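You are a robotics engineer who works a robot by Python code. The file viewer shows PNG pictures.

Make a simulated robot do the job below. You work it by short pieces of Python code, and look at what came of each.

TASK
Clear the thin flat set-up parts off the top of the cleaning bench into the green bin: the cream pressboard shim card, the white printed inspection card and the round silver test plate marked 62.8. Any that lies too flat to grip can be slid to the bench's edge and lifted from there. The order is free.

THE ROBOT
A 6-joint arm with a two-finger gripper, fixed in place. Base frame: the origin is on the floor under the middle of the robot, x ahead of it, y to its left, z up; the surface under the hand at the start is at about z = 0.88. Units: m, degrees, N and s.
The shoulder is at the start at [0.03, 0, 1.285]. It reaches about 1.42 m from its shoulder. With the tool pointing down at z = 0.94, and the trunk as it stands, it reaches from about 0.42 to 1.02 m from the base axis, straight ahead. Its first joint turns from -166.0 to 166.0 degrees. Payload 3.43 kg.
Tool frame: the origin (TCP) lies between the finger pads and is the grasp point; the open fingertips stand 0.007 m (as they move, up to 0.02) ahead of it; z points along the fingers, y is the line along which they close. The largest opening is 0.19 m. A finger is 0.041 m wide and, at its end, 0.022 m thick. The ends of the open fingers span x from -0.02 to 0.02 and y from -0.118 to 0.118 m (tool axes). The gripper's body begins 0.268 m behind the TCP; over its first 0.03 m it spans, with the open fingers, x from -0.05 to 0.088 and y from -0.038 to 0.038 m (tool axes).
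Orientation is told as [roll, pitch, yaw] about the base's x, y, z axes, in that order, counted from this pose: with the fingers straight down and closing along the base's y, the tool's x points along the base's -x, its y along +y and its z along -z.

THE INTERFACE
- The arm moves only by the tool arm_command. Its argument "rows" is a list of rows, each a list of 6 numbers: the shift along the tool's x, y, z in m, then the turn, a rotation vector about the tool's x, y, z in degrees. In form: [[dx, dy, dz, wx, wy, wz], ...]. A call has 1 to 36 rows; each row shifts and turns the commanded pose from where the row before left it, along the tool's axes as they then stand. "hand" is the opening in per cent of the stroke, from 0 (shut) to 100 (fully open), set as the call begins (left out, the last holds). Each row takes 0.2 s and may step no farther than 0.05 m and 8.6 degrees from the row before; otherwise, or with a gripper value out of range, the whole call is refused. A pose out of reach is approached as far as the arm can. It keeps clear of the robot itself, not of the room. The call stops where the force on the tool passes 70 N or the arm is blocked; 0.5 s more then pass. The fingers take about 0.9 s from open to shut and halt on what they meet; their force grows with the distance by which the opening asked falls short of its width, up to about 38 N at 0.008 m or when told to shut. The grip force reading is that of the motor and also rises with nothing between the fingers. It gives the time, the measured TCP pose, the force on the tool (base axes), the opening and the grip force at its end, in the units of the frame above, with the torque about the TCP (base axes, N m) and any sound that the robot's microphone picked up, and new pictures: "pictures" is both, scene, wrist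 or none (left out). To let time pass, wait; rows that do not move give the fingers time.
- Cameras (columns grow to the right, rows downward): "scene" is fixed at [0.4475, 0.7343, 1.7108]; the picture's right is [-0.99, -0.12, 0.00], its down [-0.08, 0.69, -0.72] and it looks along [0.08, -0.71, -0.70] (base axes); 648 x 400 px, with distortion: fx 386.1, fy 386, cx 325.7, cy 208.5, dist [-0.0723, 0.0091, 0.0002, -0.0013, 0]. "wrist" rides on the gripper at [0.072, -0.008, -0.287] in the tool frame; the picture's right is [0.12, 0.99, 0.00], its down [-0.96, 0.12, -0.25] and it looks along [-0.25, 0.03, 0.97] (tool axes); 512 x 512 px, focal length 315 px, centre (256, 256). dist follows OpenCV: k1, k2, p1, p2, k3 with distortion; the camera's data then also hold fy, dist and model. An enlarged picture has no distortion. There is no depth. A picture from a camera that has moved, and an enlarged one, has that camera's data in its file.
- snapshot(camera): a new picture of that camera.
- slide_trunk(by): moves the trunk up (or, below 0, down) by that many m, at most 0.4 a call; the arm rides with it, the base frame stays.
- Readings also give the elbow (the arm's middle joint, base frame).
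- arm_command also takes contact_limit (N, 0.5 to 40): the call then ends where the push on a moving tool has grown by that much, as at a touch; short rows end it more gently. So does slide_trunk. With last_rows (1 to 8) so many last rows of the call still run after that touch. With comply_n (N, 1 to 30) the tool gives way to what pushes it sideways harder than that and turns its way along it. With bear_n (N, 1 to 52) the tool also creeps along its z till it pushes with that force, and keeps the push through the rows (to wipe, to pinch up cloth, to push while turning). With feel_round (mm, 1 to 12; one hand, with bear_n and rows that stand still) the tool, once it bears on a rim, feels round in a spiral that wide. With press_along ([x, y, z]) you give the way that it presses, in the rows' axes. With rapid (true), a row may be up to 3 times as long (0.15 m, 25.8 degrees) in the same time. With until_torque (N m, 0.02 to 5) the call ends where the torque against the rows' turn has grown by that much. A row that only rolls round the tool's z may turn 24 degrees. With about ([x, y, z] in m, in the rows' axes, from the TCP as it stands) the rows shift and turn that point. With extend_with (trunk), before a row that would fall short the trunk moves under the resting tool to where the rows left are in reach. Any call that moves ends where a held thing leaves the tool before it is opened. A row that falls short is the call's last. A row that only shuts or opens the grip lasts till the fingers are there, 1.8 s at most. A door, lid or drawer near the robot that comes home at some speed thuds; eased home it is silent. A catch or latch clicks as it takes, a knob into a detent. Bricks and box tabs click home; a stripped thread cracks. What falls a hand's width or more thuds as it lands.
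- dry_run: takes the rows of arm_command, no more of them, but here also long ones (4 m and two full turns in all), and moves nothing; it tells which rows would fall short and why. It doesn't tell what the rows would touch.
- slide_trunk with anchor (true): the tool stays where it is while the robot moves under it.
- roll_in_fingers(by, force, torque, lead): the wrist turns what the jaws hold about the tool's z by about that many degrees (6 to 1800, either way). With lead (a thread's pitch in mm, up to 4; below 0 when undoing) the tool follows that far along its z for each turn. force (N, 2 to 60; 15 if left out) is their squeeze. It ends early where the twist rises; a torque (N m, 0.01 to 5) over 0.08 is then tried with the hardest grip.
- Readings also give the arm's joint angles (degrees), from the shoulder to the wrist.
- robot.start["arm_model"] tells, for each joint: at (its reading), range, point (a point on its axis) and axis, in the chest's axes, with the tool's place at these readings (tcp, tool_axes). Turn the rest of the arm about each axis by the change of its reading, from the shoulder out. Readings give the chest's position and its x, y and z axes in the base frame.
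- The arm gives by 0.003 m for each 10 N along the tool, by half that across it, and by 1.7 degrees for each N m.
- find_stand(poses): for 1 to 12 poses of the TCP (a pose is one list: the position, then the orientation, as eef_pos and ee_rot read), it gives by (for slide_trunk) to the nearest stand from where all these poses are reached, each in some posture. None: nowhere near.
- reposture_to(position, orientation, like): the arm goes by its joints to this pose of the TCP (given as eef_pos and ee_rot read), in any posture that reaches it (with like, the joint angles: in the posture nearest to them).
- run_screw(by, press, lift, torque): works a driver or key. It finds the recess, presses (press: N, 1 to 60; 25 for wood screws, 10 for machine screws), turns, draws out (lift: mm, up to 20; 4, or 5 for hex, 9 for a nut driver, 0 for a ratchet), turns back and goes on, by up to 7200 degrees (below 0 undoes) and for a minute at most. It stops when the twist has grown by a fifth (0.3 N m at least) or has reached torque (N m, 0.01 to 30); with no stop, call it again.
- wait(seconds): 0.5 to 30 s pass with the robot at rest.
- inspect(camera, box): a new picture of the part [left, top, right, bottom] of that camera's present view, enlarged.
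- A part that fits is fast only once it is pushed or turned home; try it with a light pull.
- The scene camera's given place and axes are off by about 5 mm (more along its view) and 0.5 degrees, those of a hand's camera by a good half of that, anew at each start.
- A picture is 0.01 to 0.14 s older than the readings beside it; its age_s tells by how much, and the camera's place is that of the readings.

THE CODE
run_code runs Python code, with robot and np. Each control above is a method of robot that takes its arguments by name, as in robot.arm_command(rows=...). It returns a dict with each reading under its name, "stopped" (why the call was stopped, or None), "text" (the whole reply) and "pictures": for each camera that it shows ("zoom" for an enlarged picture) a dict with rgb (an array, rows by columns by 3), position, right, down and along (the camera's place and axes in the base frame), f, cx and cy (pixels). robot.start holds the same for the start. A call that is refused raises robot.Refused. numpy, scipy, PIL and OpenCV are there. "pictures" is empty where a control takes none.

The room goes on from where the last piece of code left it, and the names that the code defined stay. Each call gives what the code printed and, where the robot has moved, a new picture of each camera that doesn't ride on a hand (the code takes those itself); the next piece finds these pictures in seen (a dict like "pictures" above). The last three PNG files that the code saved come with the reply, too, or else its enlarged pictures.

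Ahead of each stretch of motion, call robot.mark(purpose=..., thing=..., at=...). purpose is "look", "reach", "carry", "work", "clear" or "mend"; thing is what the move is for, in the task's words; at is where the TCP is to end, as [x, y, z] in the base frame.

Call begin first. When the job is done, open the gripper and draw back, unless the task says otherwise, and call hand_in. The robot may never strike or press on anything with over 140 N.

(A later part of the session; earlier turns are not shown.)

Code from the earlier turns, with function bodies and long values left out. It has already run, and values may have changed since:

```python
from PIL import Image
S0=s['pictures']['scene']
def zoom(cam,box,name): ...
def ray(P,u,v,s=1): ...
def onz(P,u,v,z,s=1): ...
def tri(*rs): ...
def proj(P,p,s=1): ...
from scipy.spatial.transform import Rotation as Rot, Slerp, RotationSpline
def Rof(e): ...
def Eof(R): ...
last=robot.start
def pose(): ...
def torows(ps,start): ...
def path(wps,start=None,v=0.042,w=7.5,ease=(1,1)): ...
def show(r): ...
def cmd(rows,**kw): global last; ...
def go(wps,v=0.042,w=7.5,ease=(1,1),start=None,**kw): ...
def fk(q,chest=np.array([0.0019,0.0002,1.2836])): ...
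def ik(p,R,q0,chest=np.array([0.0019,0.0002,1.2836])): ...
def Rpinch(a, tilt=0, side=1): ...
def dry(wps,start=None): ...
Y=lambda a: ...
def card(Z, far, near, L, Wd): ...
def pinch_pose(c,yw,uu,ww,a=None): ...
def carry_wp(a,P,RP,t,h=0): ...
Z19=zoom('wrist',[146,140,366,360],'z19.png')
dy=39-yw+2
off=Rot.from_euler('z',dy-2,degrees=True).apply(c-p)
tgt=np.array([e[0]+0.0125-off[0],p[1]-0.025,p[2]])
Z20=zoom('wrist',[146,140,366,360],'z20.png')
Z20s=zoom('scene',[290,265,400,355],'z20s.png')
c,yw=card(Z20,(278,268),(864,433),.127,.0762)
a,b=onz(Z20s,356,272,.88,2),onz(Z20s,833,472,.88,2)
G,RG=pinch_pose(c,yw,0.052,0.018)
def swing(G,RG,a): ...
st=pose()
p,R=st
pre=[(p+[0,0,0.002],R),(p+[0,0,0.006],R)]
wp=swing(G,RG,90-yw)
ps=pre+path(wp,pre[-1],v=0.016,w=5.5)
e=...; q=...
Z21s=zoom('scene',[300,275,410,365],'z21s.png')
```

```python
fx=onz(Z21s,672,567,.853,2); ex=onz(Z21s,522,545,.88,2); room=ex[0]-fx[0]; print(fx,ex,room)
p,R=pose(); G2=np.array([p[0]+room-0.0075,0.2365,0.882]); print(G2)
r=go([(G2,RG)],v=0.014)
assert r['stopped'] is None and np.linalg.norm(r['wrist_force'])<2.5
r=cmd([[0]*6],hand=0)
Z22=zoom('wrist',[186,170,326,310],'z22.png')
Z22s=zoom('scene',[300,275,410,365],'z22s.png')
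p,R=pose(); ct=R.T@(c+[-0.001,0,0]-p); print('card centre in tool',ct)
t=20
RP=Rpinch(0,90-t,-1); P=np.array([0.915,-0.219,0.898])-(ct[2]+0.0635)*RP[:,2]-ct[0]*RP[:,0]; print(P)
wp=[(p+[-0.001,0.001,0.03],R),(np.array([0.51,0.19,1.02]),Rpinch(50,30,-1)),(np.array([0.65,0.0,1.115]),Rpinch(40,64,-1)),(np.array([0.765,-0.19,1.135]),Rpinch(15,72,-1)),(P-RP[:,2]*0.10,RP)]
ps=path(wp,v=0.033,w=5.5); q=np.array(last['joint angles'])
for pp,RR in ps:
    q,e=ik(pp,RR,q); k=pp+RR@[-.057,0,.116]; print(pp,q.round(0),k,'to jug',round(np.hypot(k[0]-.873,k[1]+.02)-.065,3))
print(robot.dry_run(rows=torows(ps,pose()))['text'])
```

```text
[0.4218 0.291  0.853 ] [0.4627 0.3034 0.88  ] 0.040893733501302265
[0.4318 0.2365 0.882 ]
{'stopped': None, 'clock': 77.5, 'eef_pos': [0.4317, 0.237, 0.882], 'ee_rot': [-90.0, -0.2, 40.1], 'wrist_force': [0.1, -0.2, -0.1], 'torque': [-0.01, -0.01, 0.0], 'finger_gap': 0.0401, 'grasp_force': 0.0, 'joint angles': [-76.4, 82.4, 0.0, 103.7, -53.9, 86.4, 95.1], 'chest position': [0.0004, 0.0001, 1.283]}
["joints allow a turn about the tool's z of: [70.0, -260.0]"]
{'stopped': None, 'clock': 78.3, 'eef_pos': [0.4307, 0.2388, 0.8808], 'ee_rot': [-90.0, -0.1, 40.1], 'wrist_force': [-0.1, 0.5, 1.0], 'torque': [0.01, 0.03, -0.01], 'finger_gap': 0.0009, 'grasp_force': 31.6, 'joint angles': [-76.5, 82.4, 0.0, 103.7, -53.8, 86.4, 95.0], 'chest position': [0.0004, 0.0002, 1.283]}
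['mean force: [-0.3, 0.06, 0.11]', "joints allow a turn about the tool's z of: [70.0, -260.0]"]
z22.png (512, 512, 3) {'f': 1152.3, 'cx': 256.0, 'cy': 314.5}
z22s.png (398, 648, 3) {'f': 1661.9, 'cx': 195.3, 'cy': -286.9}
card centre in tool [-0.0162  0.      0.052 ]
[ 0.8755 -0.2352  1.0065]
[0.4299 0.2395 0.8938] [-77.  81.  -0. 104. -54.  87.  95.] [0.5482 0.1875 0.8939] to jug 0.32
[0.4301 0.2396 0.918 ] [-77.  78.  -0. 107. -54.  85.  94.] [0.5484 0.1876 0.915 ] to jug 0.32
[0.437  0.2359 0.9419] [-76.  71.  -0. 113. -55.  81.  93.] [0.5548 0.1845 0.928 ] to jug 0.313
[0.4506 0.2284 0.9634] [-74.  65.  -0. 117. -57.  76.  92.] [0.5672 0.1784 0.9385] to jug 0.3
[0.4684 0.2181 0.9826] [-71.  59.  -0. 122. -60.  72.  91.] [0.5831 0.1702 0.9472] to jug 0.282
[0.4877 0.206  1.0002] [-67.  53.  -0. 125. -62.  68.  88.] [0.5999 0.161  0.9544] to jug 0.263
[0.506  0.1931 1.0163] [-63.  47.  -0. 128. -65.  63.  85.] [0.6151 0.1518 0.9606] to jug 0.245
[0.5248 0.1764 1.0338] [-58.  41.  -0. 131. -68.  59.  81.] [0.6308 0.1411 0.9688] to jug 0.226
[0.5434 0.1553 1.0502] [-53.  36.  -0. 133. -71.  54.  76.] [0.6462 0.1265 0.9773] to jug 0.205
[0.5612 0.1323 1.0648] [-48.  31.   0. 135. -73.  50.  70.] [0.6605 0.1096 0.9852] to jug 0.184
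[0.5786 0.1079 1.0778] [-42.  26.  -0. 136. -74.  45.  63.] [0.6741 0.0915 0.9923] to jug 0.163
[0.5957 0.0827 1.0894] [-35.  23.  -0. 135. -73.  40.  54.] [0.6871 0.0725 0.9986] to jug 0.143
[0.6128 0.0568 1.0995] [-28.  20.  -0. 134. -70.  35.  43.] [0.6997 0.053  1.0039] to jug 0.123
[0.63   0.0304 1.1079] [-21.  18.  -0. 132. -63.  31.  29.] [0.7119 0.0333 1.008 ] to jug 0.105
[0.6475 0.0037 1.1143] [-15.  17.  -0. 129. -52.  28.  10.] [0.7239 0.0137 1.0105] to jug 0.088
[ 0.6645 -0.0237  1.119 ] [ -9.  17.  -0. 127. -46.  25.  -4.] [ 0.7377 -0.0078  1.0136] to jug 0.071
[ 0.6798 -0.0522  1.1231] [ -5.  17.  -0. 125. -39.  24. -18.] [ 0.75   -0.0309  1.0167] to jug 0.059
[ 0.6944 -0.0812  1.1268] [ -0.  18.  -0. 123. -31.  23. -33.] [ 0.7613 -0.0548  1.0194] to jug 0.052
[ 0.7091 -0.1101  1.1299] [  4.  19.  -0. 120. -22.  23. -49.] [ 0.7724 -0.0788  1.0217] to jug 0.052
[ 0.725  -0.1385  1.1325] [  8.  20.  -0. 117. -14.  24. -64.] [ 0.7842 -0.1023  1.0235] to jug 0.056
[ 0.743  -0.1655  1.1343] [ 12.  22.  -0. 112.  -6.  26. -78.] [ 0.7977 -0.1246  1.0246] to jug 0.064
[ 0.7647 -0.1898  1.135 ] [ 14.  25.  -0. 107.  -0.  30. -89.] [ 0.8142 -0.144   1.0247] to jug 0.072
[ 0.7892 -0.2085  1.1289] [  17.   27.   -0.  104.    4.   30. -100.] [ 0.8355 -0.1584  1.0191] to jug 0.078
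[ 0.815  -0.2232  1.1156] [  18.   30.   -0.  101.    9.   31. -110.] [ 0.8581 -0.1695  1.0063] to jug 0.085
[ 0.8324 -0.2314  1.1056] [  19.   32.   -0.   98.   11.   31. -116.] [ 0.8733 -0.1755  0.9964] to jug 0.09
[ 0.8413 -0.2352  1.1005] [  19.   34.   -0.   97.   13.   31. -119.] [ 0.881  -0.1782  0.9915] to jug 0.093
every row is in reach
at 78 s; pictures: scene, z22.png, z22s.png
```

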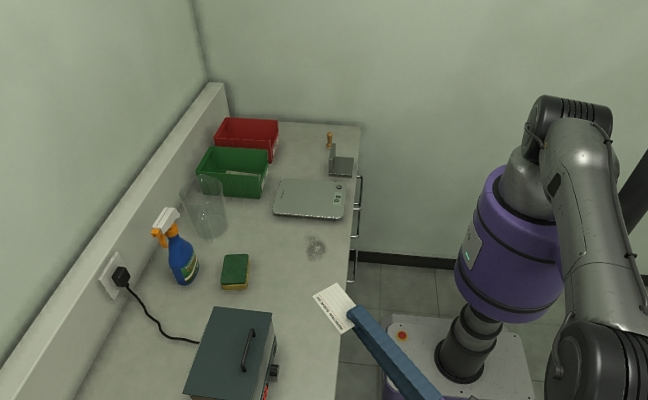

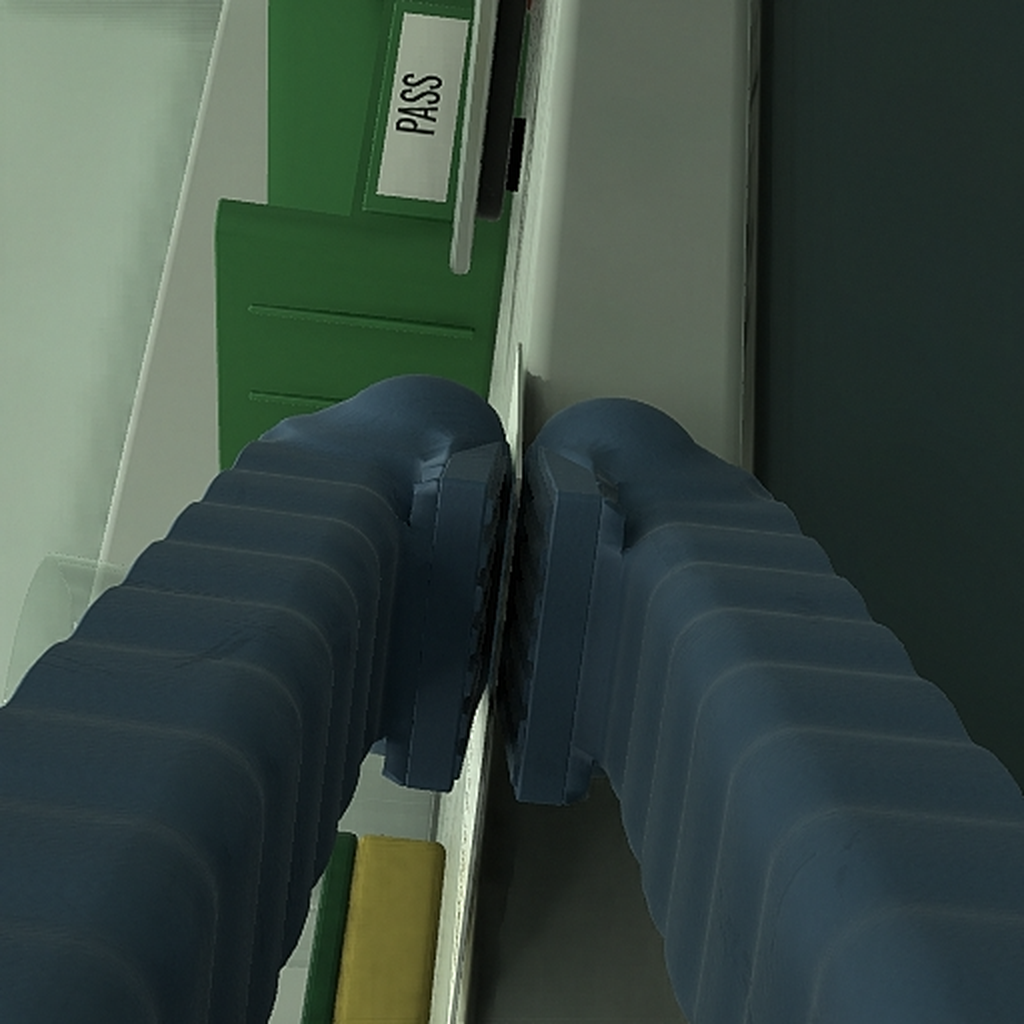

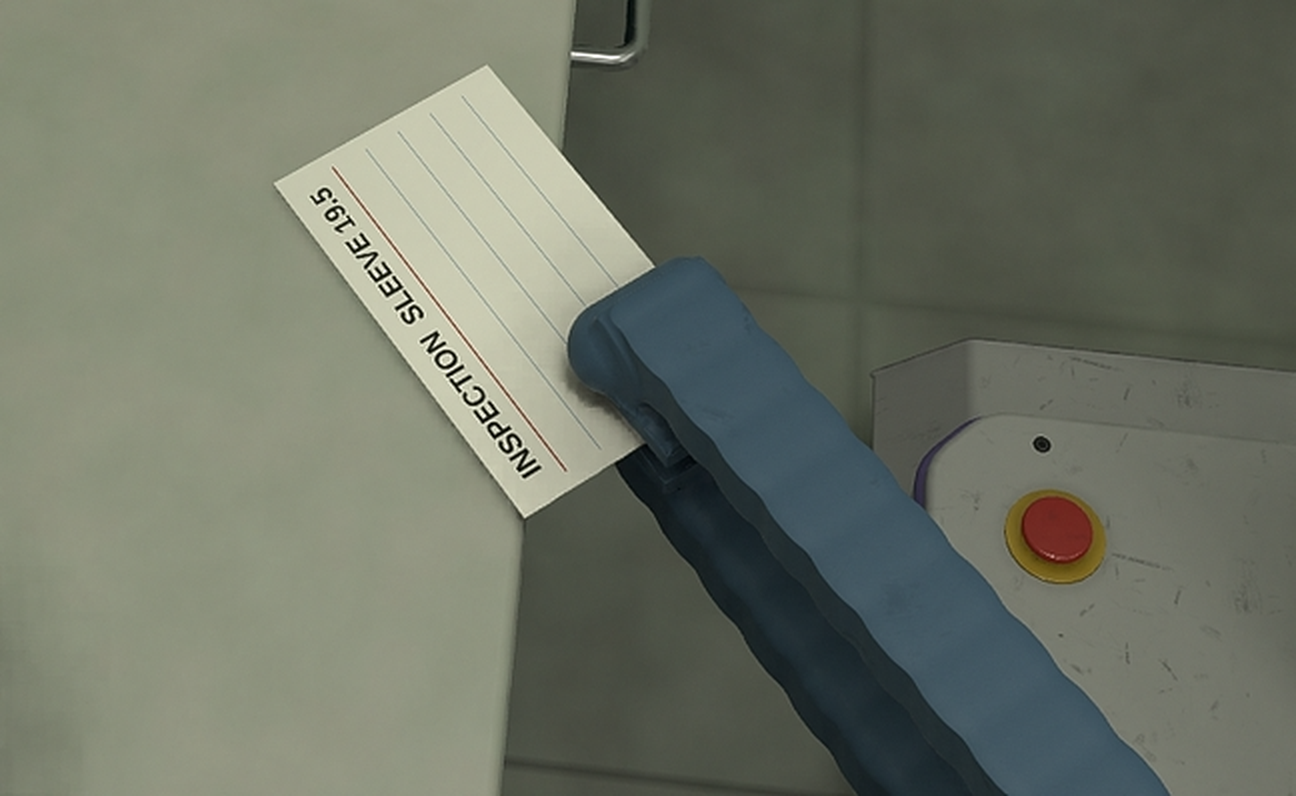

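```python
robot.mark(purpose="carry",thing="white printed inspection card",at=[float(x) for x in P])
r=cmd(torows(ps,pose()))
Z23=zoom('wrist',[136,130,396,390],'z23.png')
Z23s=zoom('scene',[175,95,295,205],'z23s.png')
```

```text
{'stopped': None, 'clock': 84.4, 'eef_pos': [0.8398, -0.2378, 1.1014], 'ee_rot': [-20.0, 0.1, 89.7], 'wrist_force': [-0.3, 0.5, -0.5], 'torque': [-0.02, -0.01, 0.06], 'finger_gap': 0.0009, 'grasp_force': 32.2, 'joint angles': [19.5, 33.2, 0.0, 97.0, 12.3, 31.3, -118.6], 'chest position': [0.001, 0.0003, 1.2835]}
["joints allow a turn about the tool's z of: [290.0, -50.0]"]
z23.png (512, 512, 3) {'f': 620.4, 'cx': 236.3, 'cy': 248.1}
z23s.png (398, 648, 3) {'f': 1371.6, 'cx': 650.4, 'cy': 410.0}
at 84 s; pictures: scene, z23.png, z23s.png
```

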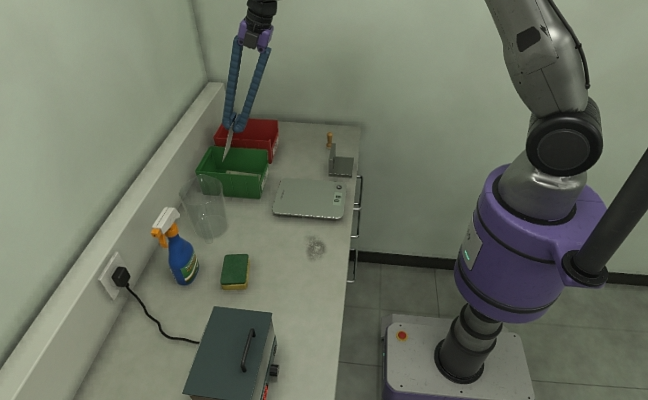

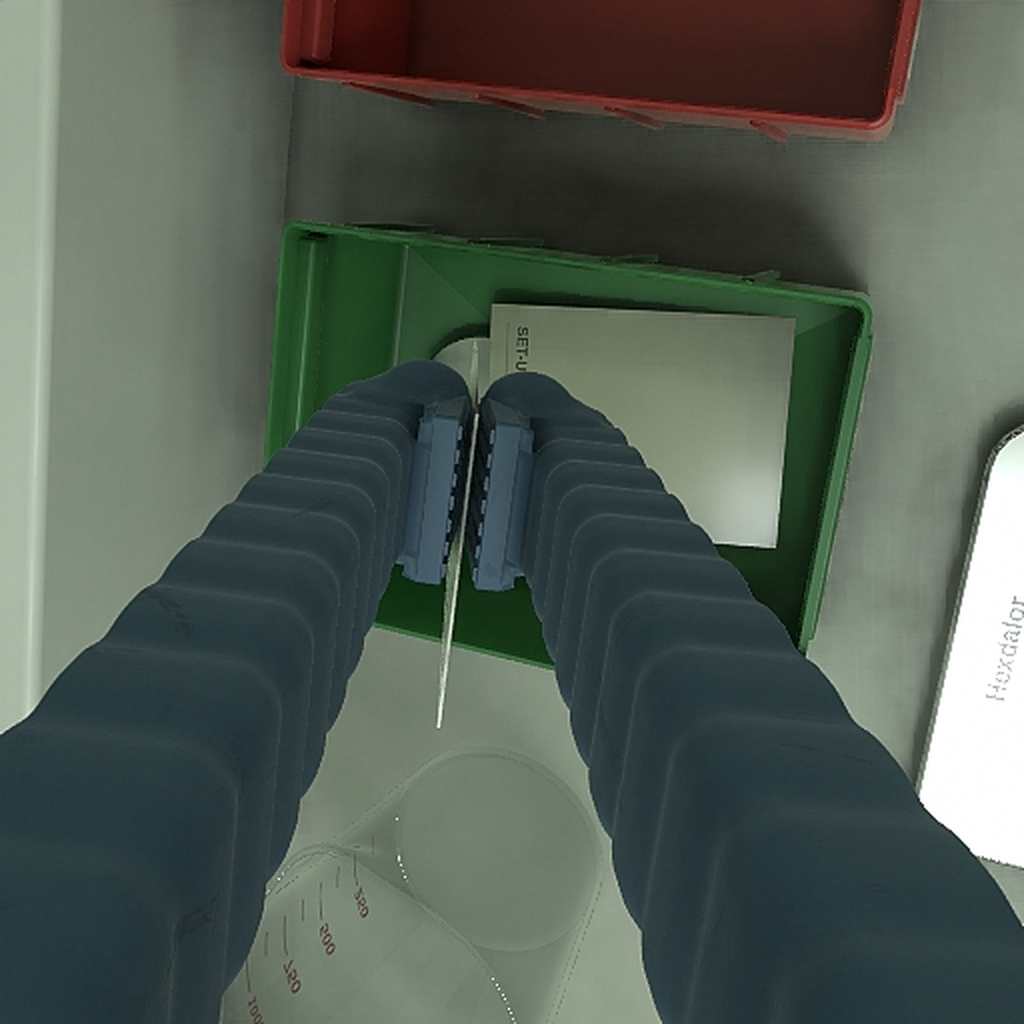

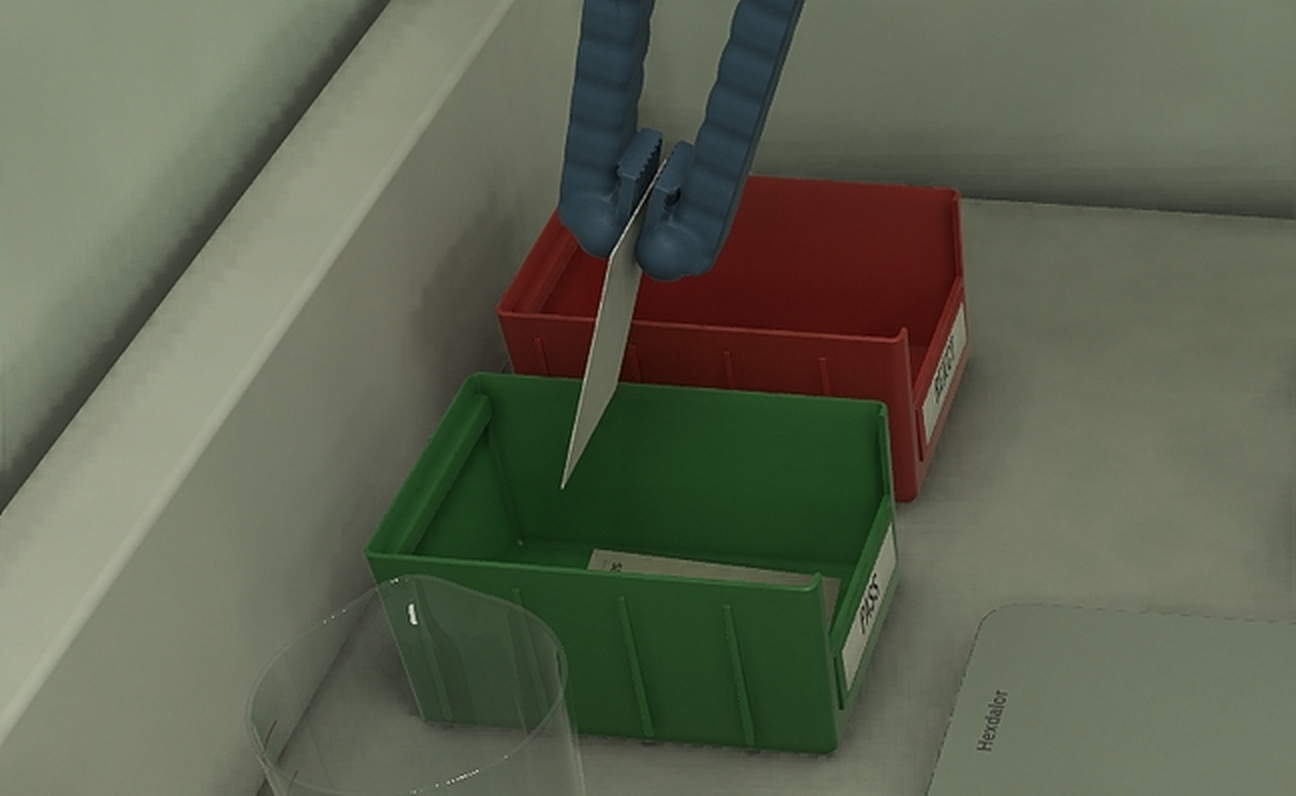

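```python
print('shim end',onz(Z23,492,304,.897,2))
r=go([(P,RP)],v=0.024)
assert r['stopped'] is None
robot.mark(purpose="clear",thing="white printed inspection card",at=[0.812,-0.228,1.012])
st=pose()
r=cmd([[0]*6]*2+torows(path([((0.84,-0.232,1.003),RP),((0.812,-0.228,1.012),RP)],st,v=0.014),st),hand=9)
Z24=zoom('wrist',[116,140,356,380],'z24.png')
Z24s=zoom('scene',[180,110,300,210],'z24s.png')
```

```text
shim end [ 0.9088 -0.2649  0.897 ]
{'stopped': None, 'clock': 86.3, 'eef_pos': [0.8748, -0.2352, 1.0075], 'ee_rot': [-20.3, 0.2, 90.1], 'wrist_force': [0.1, 0.8, 0.1], 'torque': [0.01, -0.02, 0.02], 'finger_gap': 0.0009, 'grasp_force': 31.8, 'joint angles': [18.6, 41.6, 0.0, 95.2, 15.3, 24.7, -121.7], 'chest position': [0.0008, 0.0002, 1.2836]}
["joints allow a turn about the tool's z of: [290.0, -50.0]"]
{'stopped': None, 'clock': 88.8, 'eef_pos': [0.8131, -0.2284, 1.0119], 'ee_rot': [-19.8, -0.3, 90.2], 'wrist_force': [-0.2, -1.5, -0.1], 'torque': [0.03, 0.01, 0.0], 'finger_gap': 0.0164, 'grasp_force': 0.1, 'joint angles': [19.8, 36.9, 0.0, 104.7, 19.8, 20.9, -127.4], 'chest position': [0.0012, 0.0002, 1.2835]}
["joints allow a turn about the tool's z of: [300.0, -40.0]"]
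z24.png (512, 512, 3) {'f': 672.1, 'cx': 298.7, 'cy': 247.5}
z24s.png (398, 648, 3) {'f': 1513.7, 'cx': 663.8, 'cy': 392.0}
at 89 s; pictures: scene, z24.png, z24s.png
```

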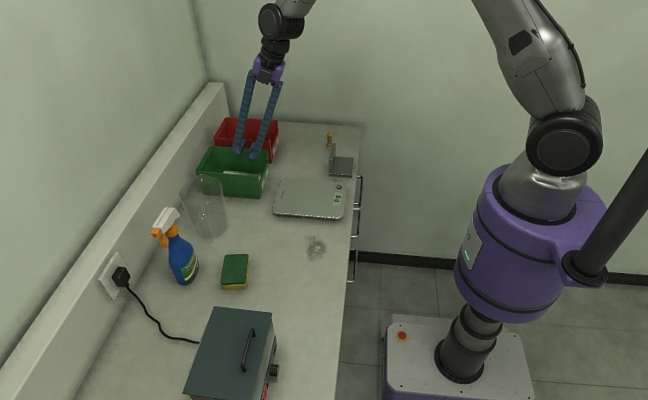

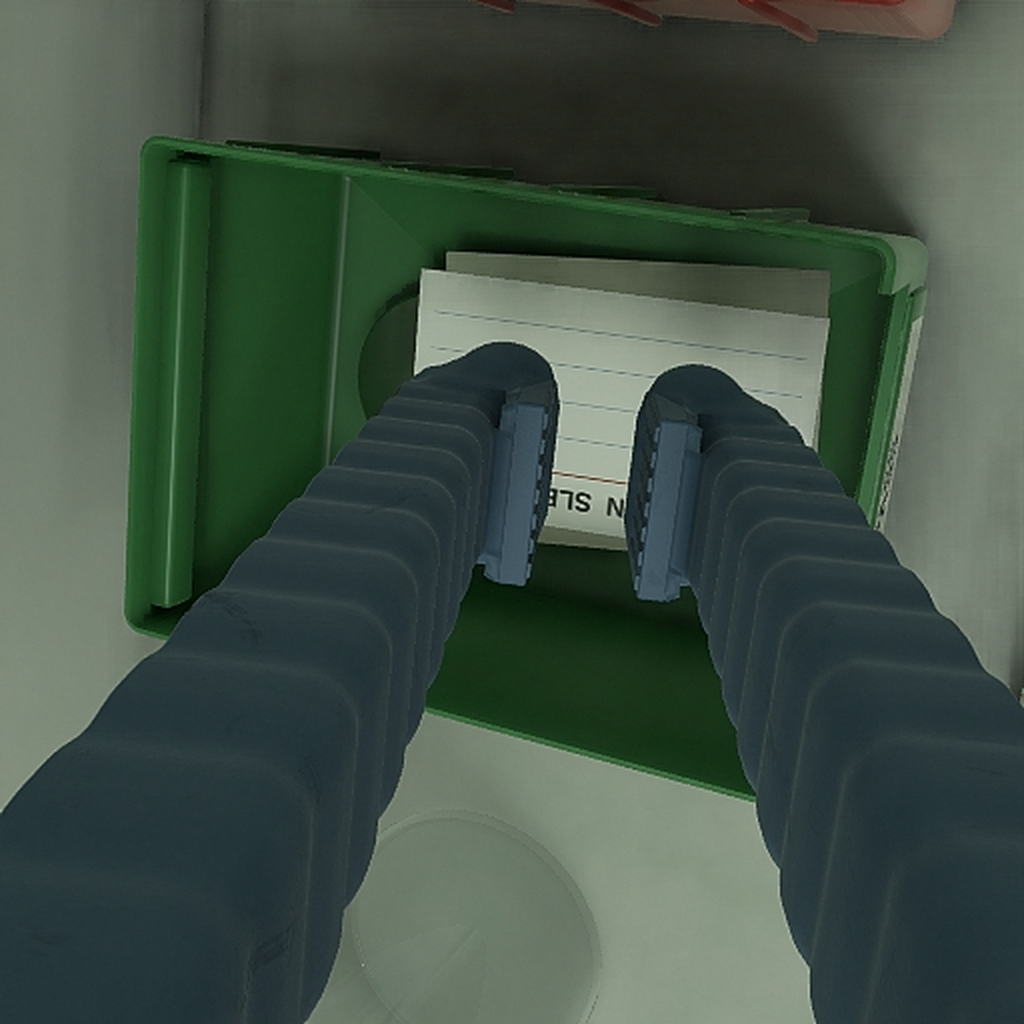

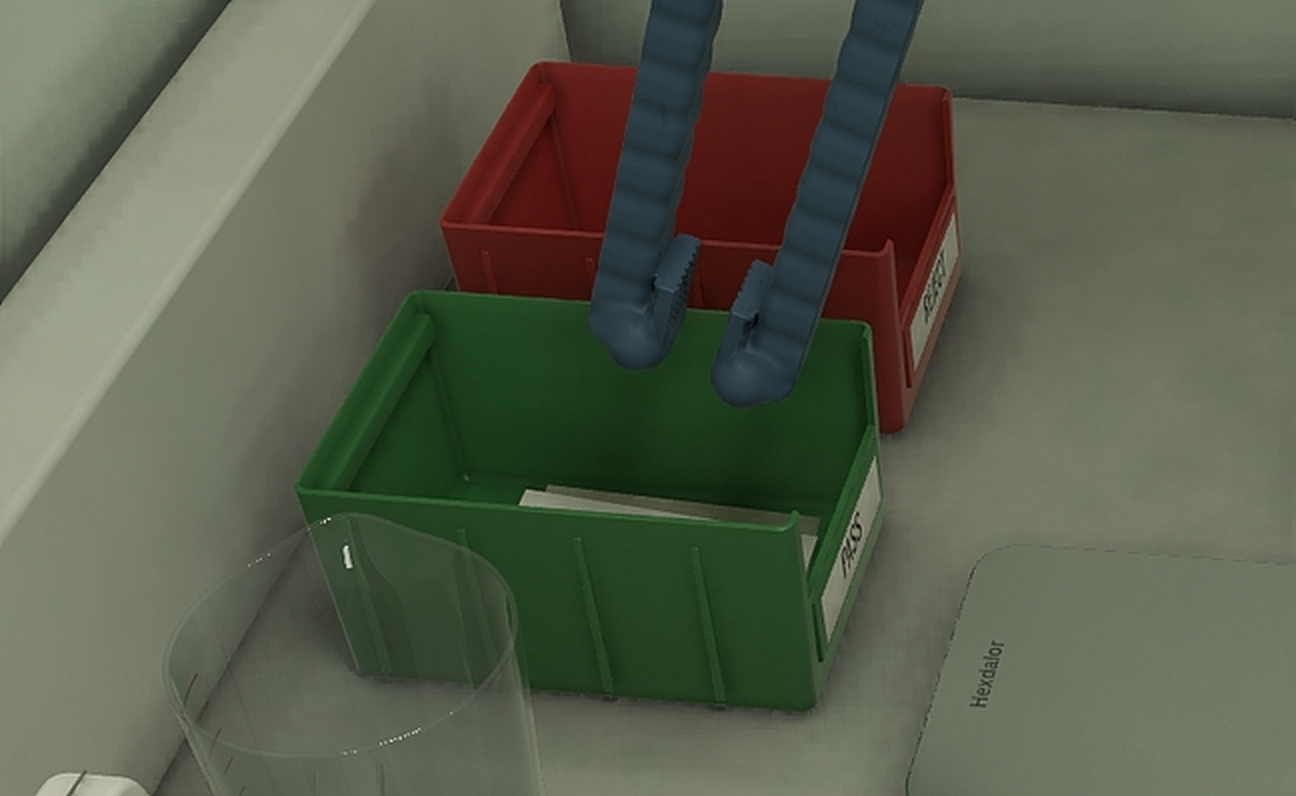

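```python
robot.mark(purpose="clear",thing="green bin",at=[0.755,-0.22,1.17])
r=go([((0.792,-0.226,1.07),RP)],ease=(1,0))
r=go([((0.755,-0.22,1.17),RP)],hand=100)
W25=robot.snapshot(camera='wrist')['pictures']['wrist']
Image.fromarray(W25['rgb']).resize((1024,1024),Image.LANCZOS).save('w25.png')
S25=robot.snapshot(camera='scene')['pictures']['scene']
Image.fromarray(np.hstack([S0['rgb'][90:,80:400],S25['rgb'][90:,80:400]])).resize((1600,775),Image.LANCZOS).save('cmp.png')
```

```text
{'stopped': None, 'clock': 89.8, 'eef_pos': [0.7916, -0.2263, 1.0709], 'ee_rot': [-20.0, 0.3, 89.7], 'wrist_force': [0.1, -0.4, 0.3], 'torque': [-0.01, 0.07, 0.02], 'finger_gap': 0.0164, 'grasp_force': 0.1, 'joint angles': [19.9, 31.2, 0.0, 106.4, 15.8, 24.1, -123.0], 'chest position': [0.0015, -0.0001, 1.2835]}
["joints allow a turn about the tool's z of: [290.0, -50.0]"]
{'stopped': None, 'clock': 91.2, 'eef_pos': [0.7555, -0.2187, 1.1685], 'ee_rot': [-20.3, -0.1, 89.9], 'wrist_force': [0.1, 0.0, -0.1], 'torque': [0.01, 0.03, -0.01], 'finger_gap': 0.19, 'grasp_force': 0.0, 'joint angles': [20.7, 22.3, 0.0, 106.6, 13.2, 32.8, -120.6], 'chest position': [0.0011, 0.0001, 1.2835]}
["joints allow a turn about the tool's z of: [290.0, -50.0]"]
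at 91 s; pictures: scene, w25.png, cmp.png
```

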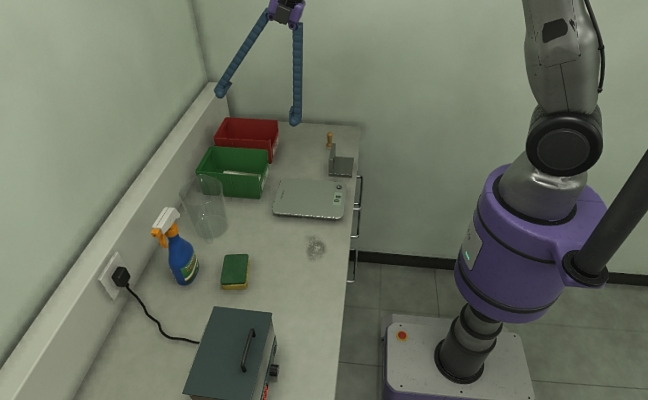

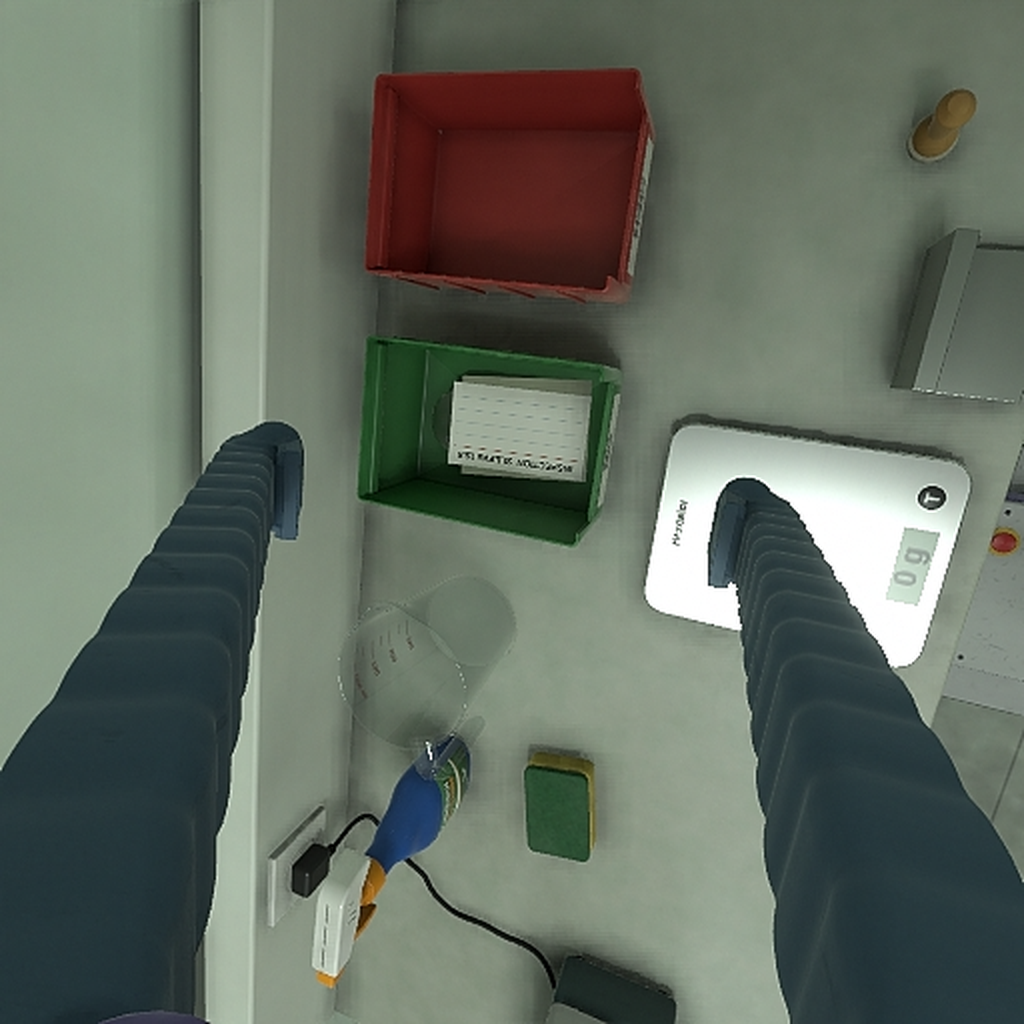

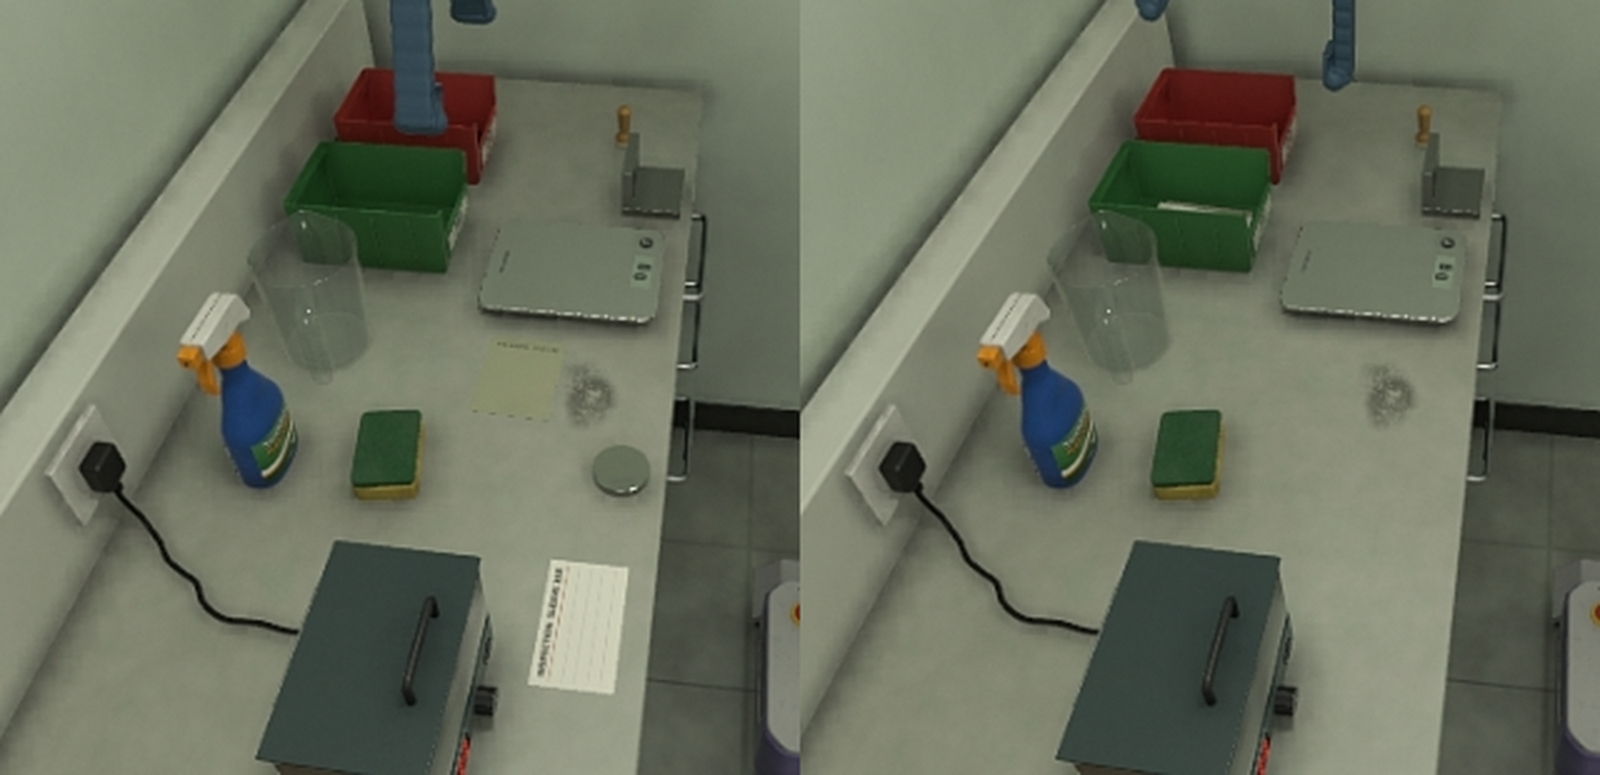

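Request:
hand_in()

```text
Handed in.
```

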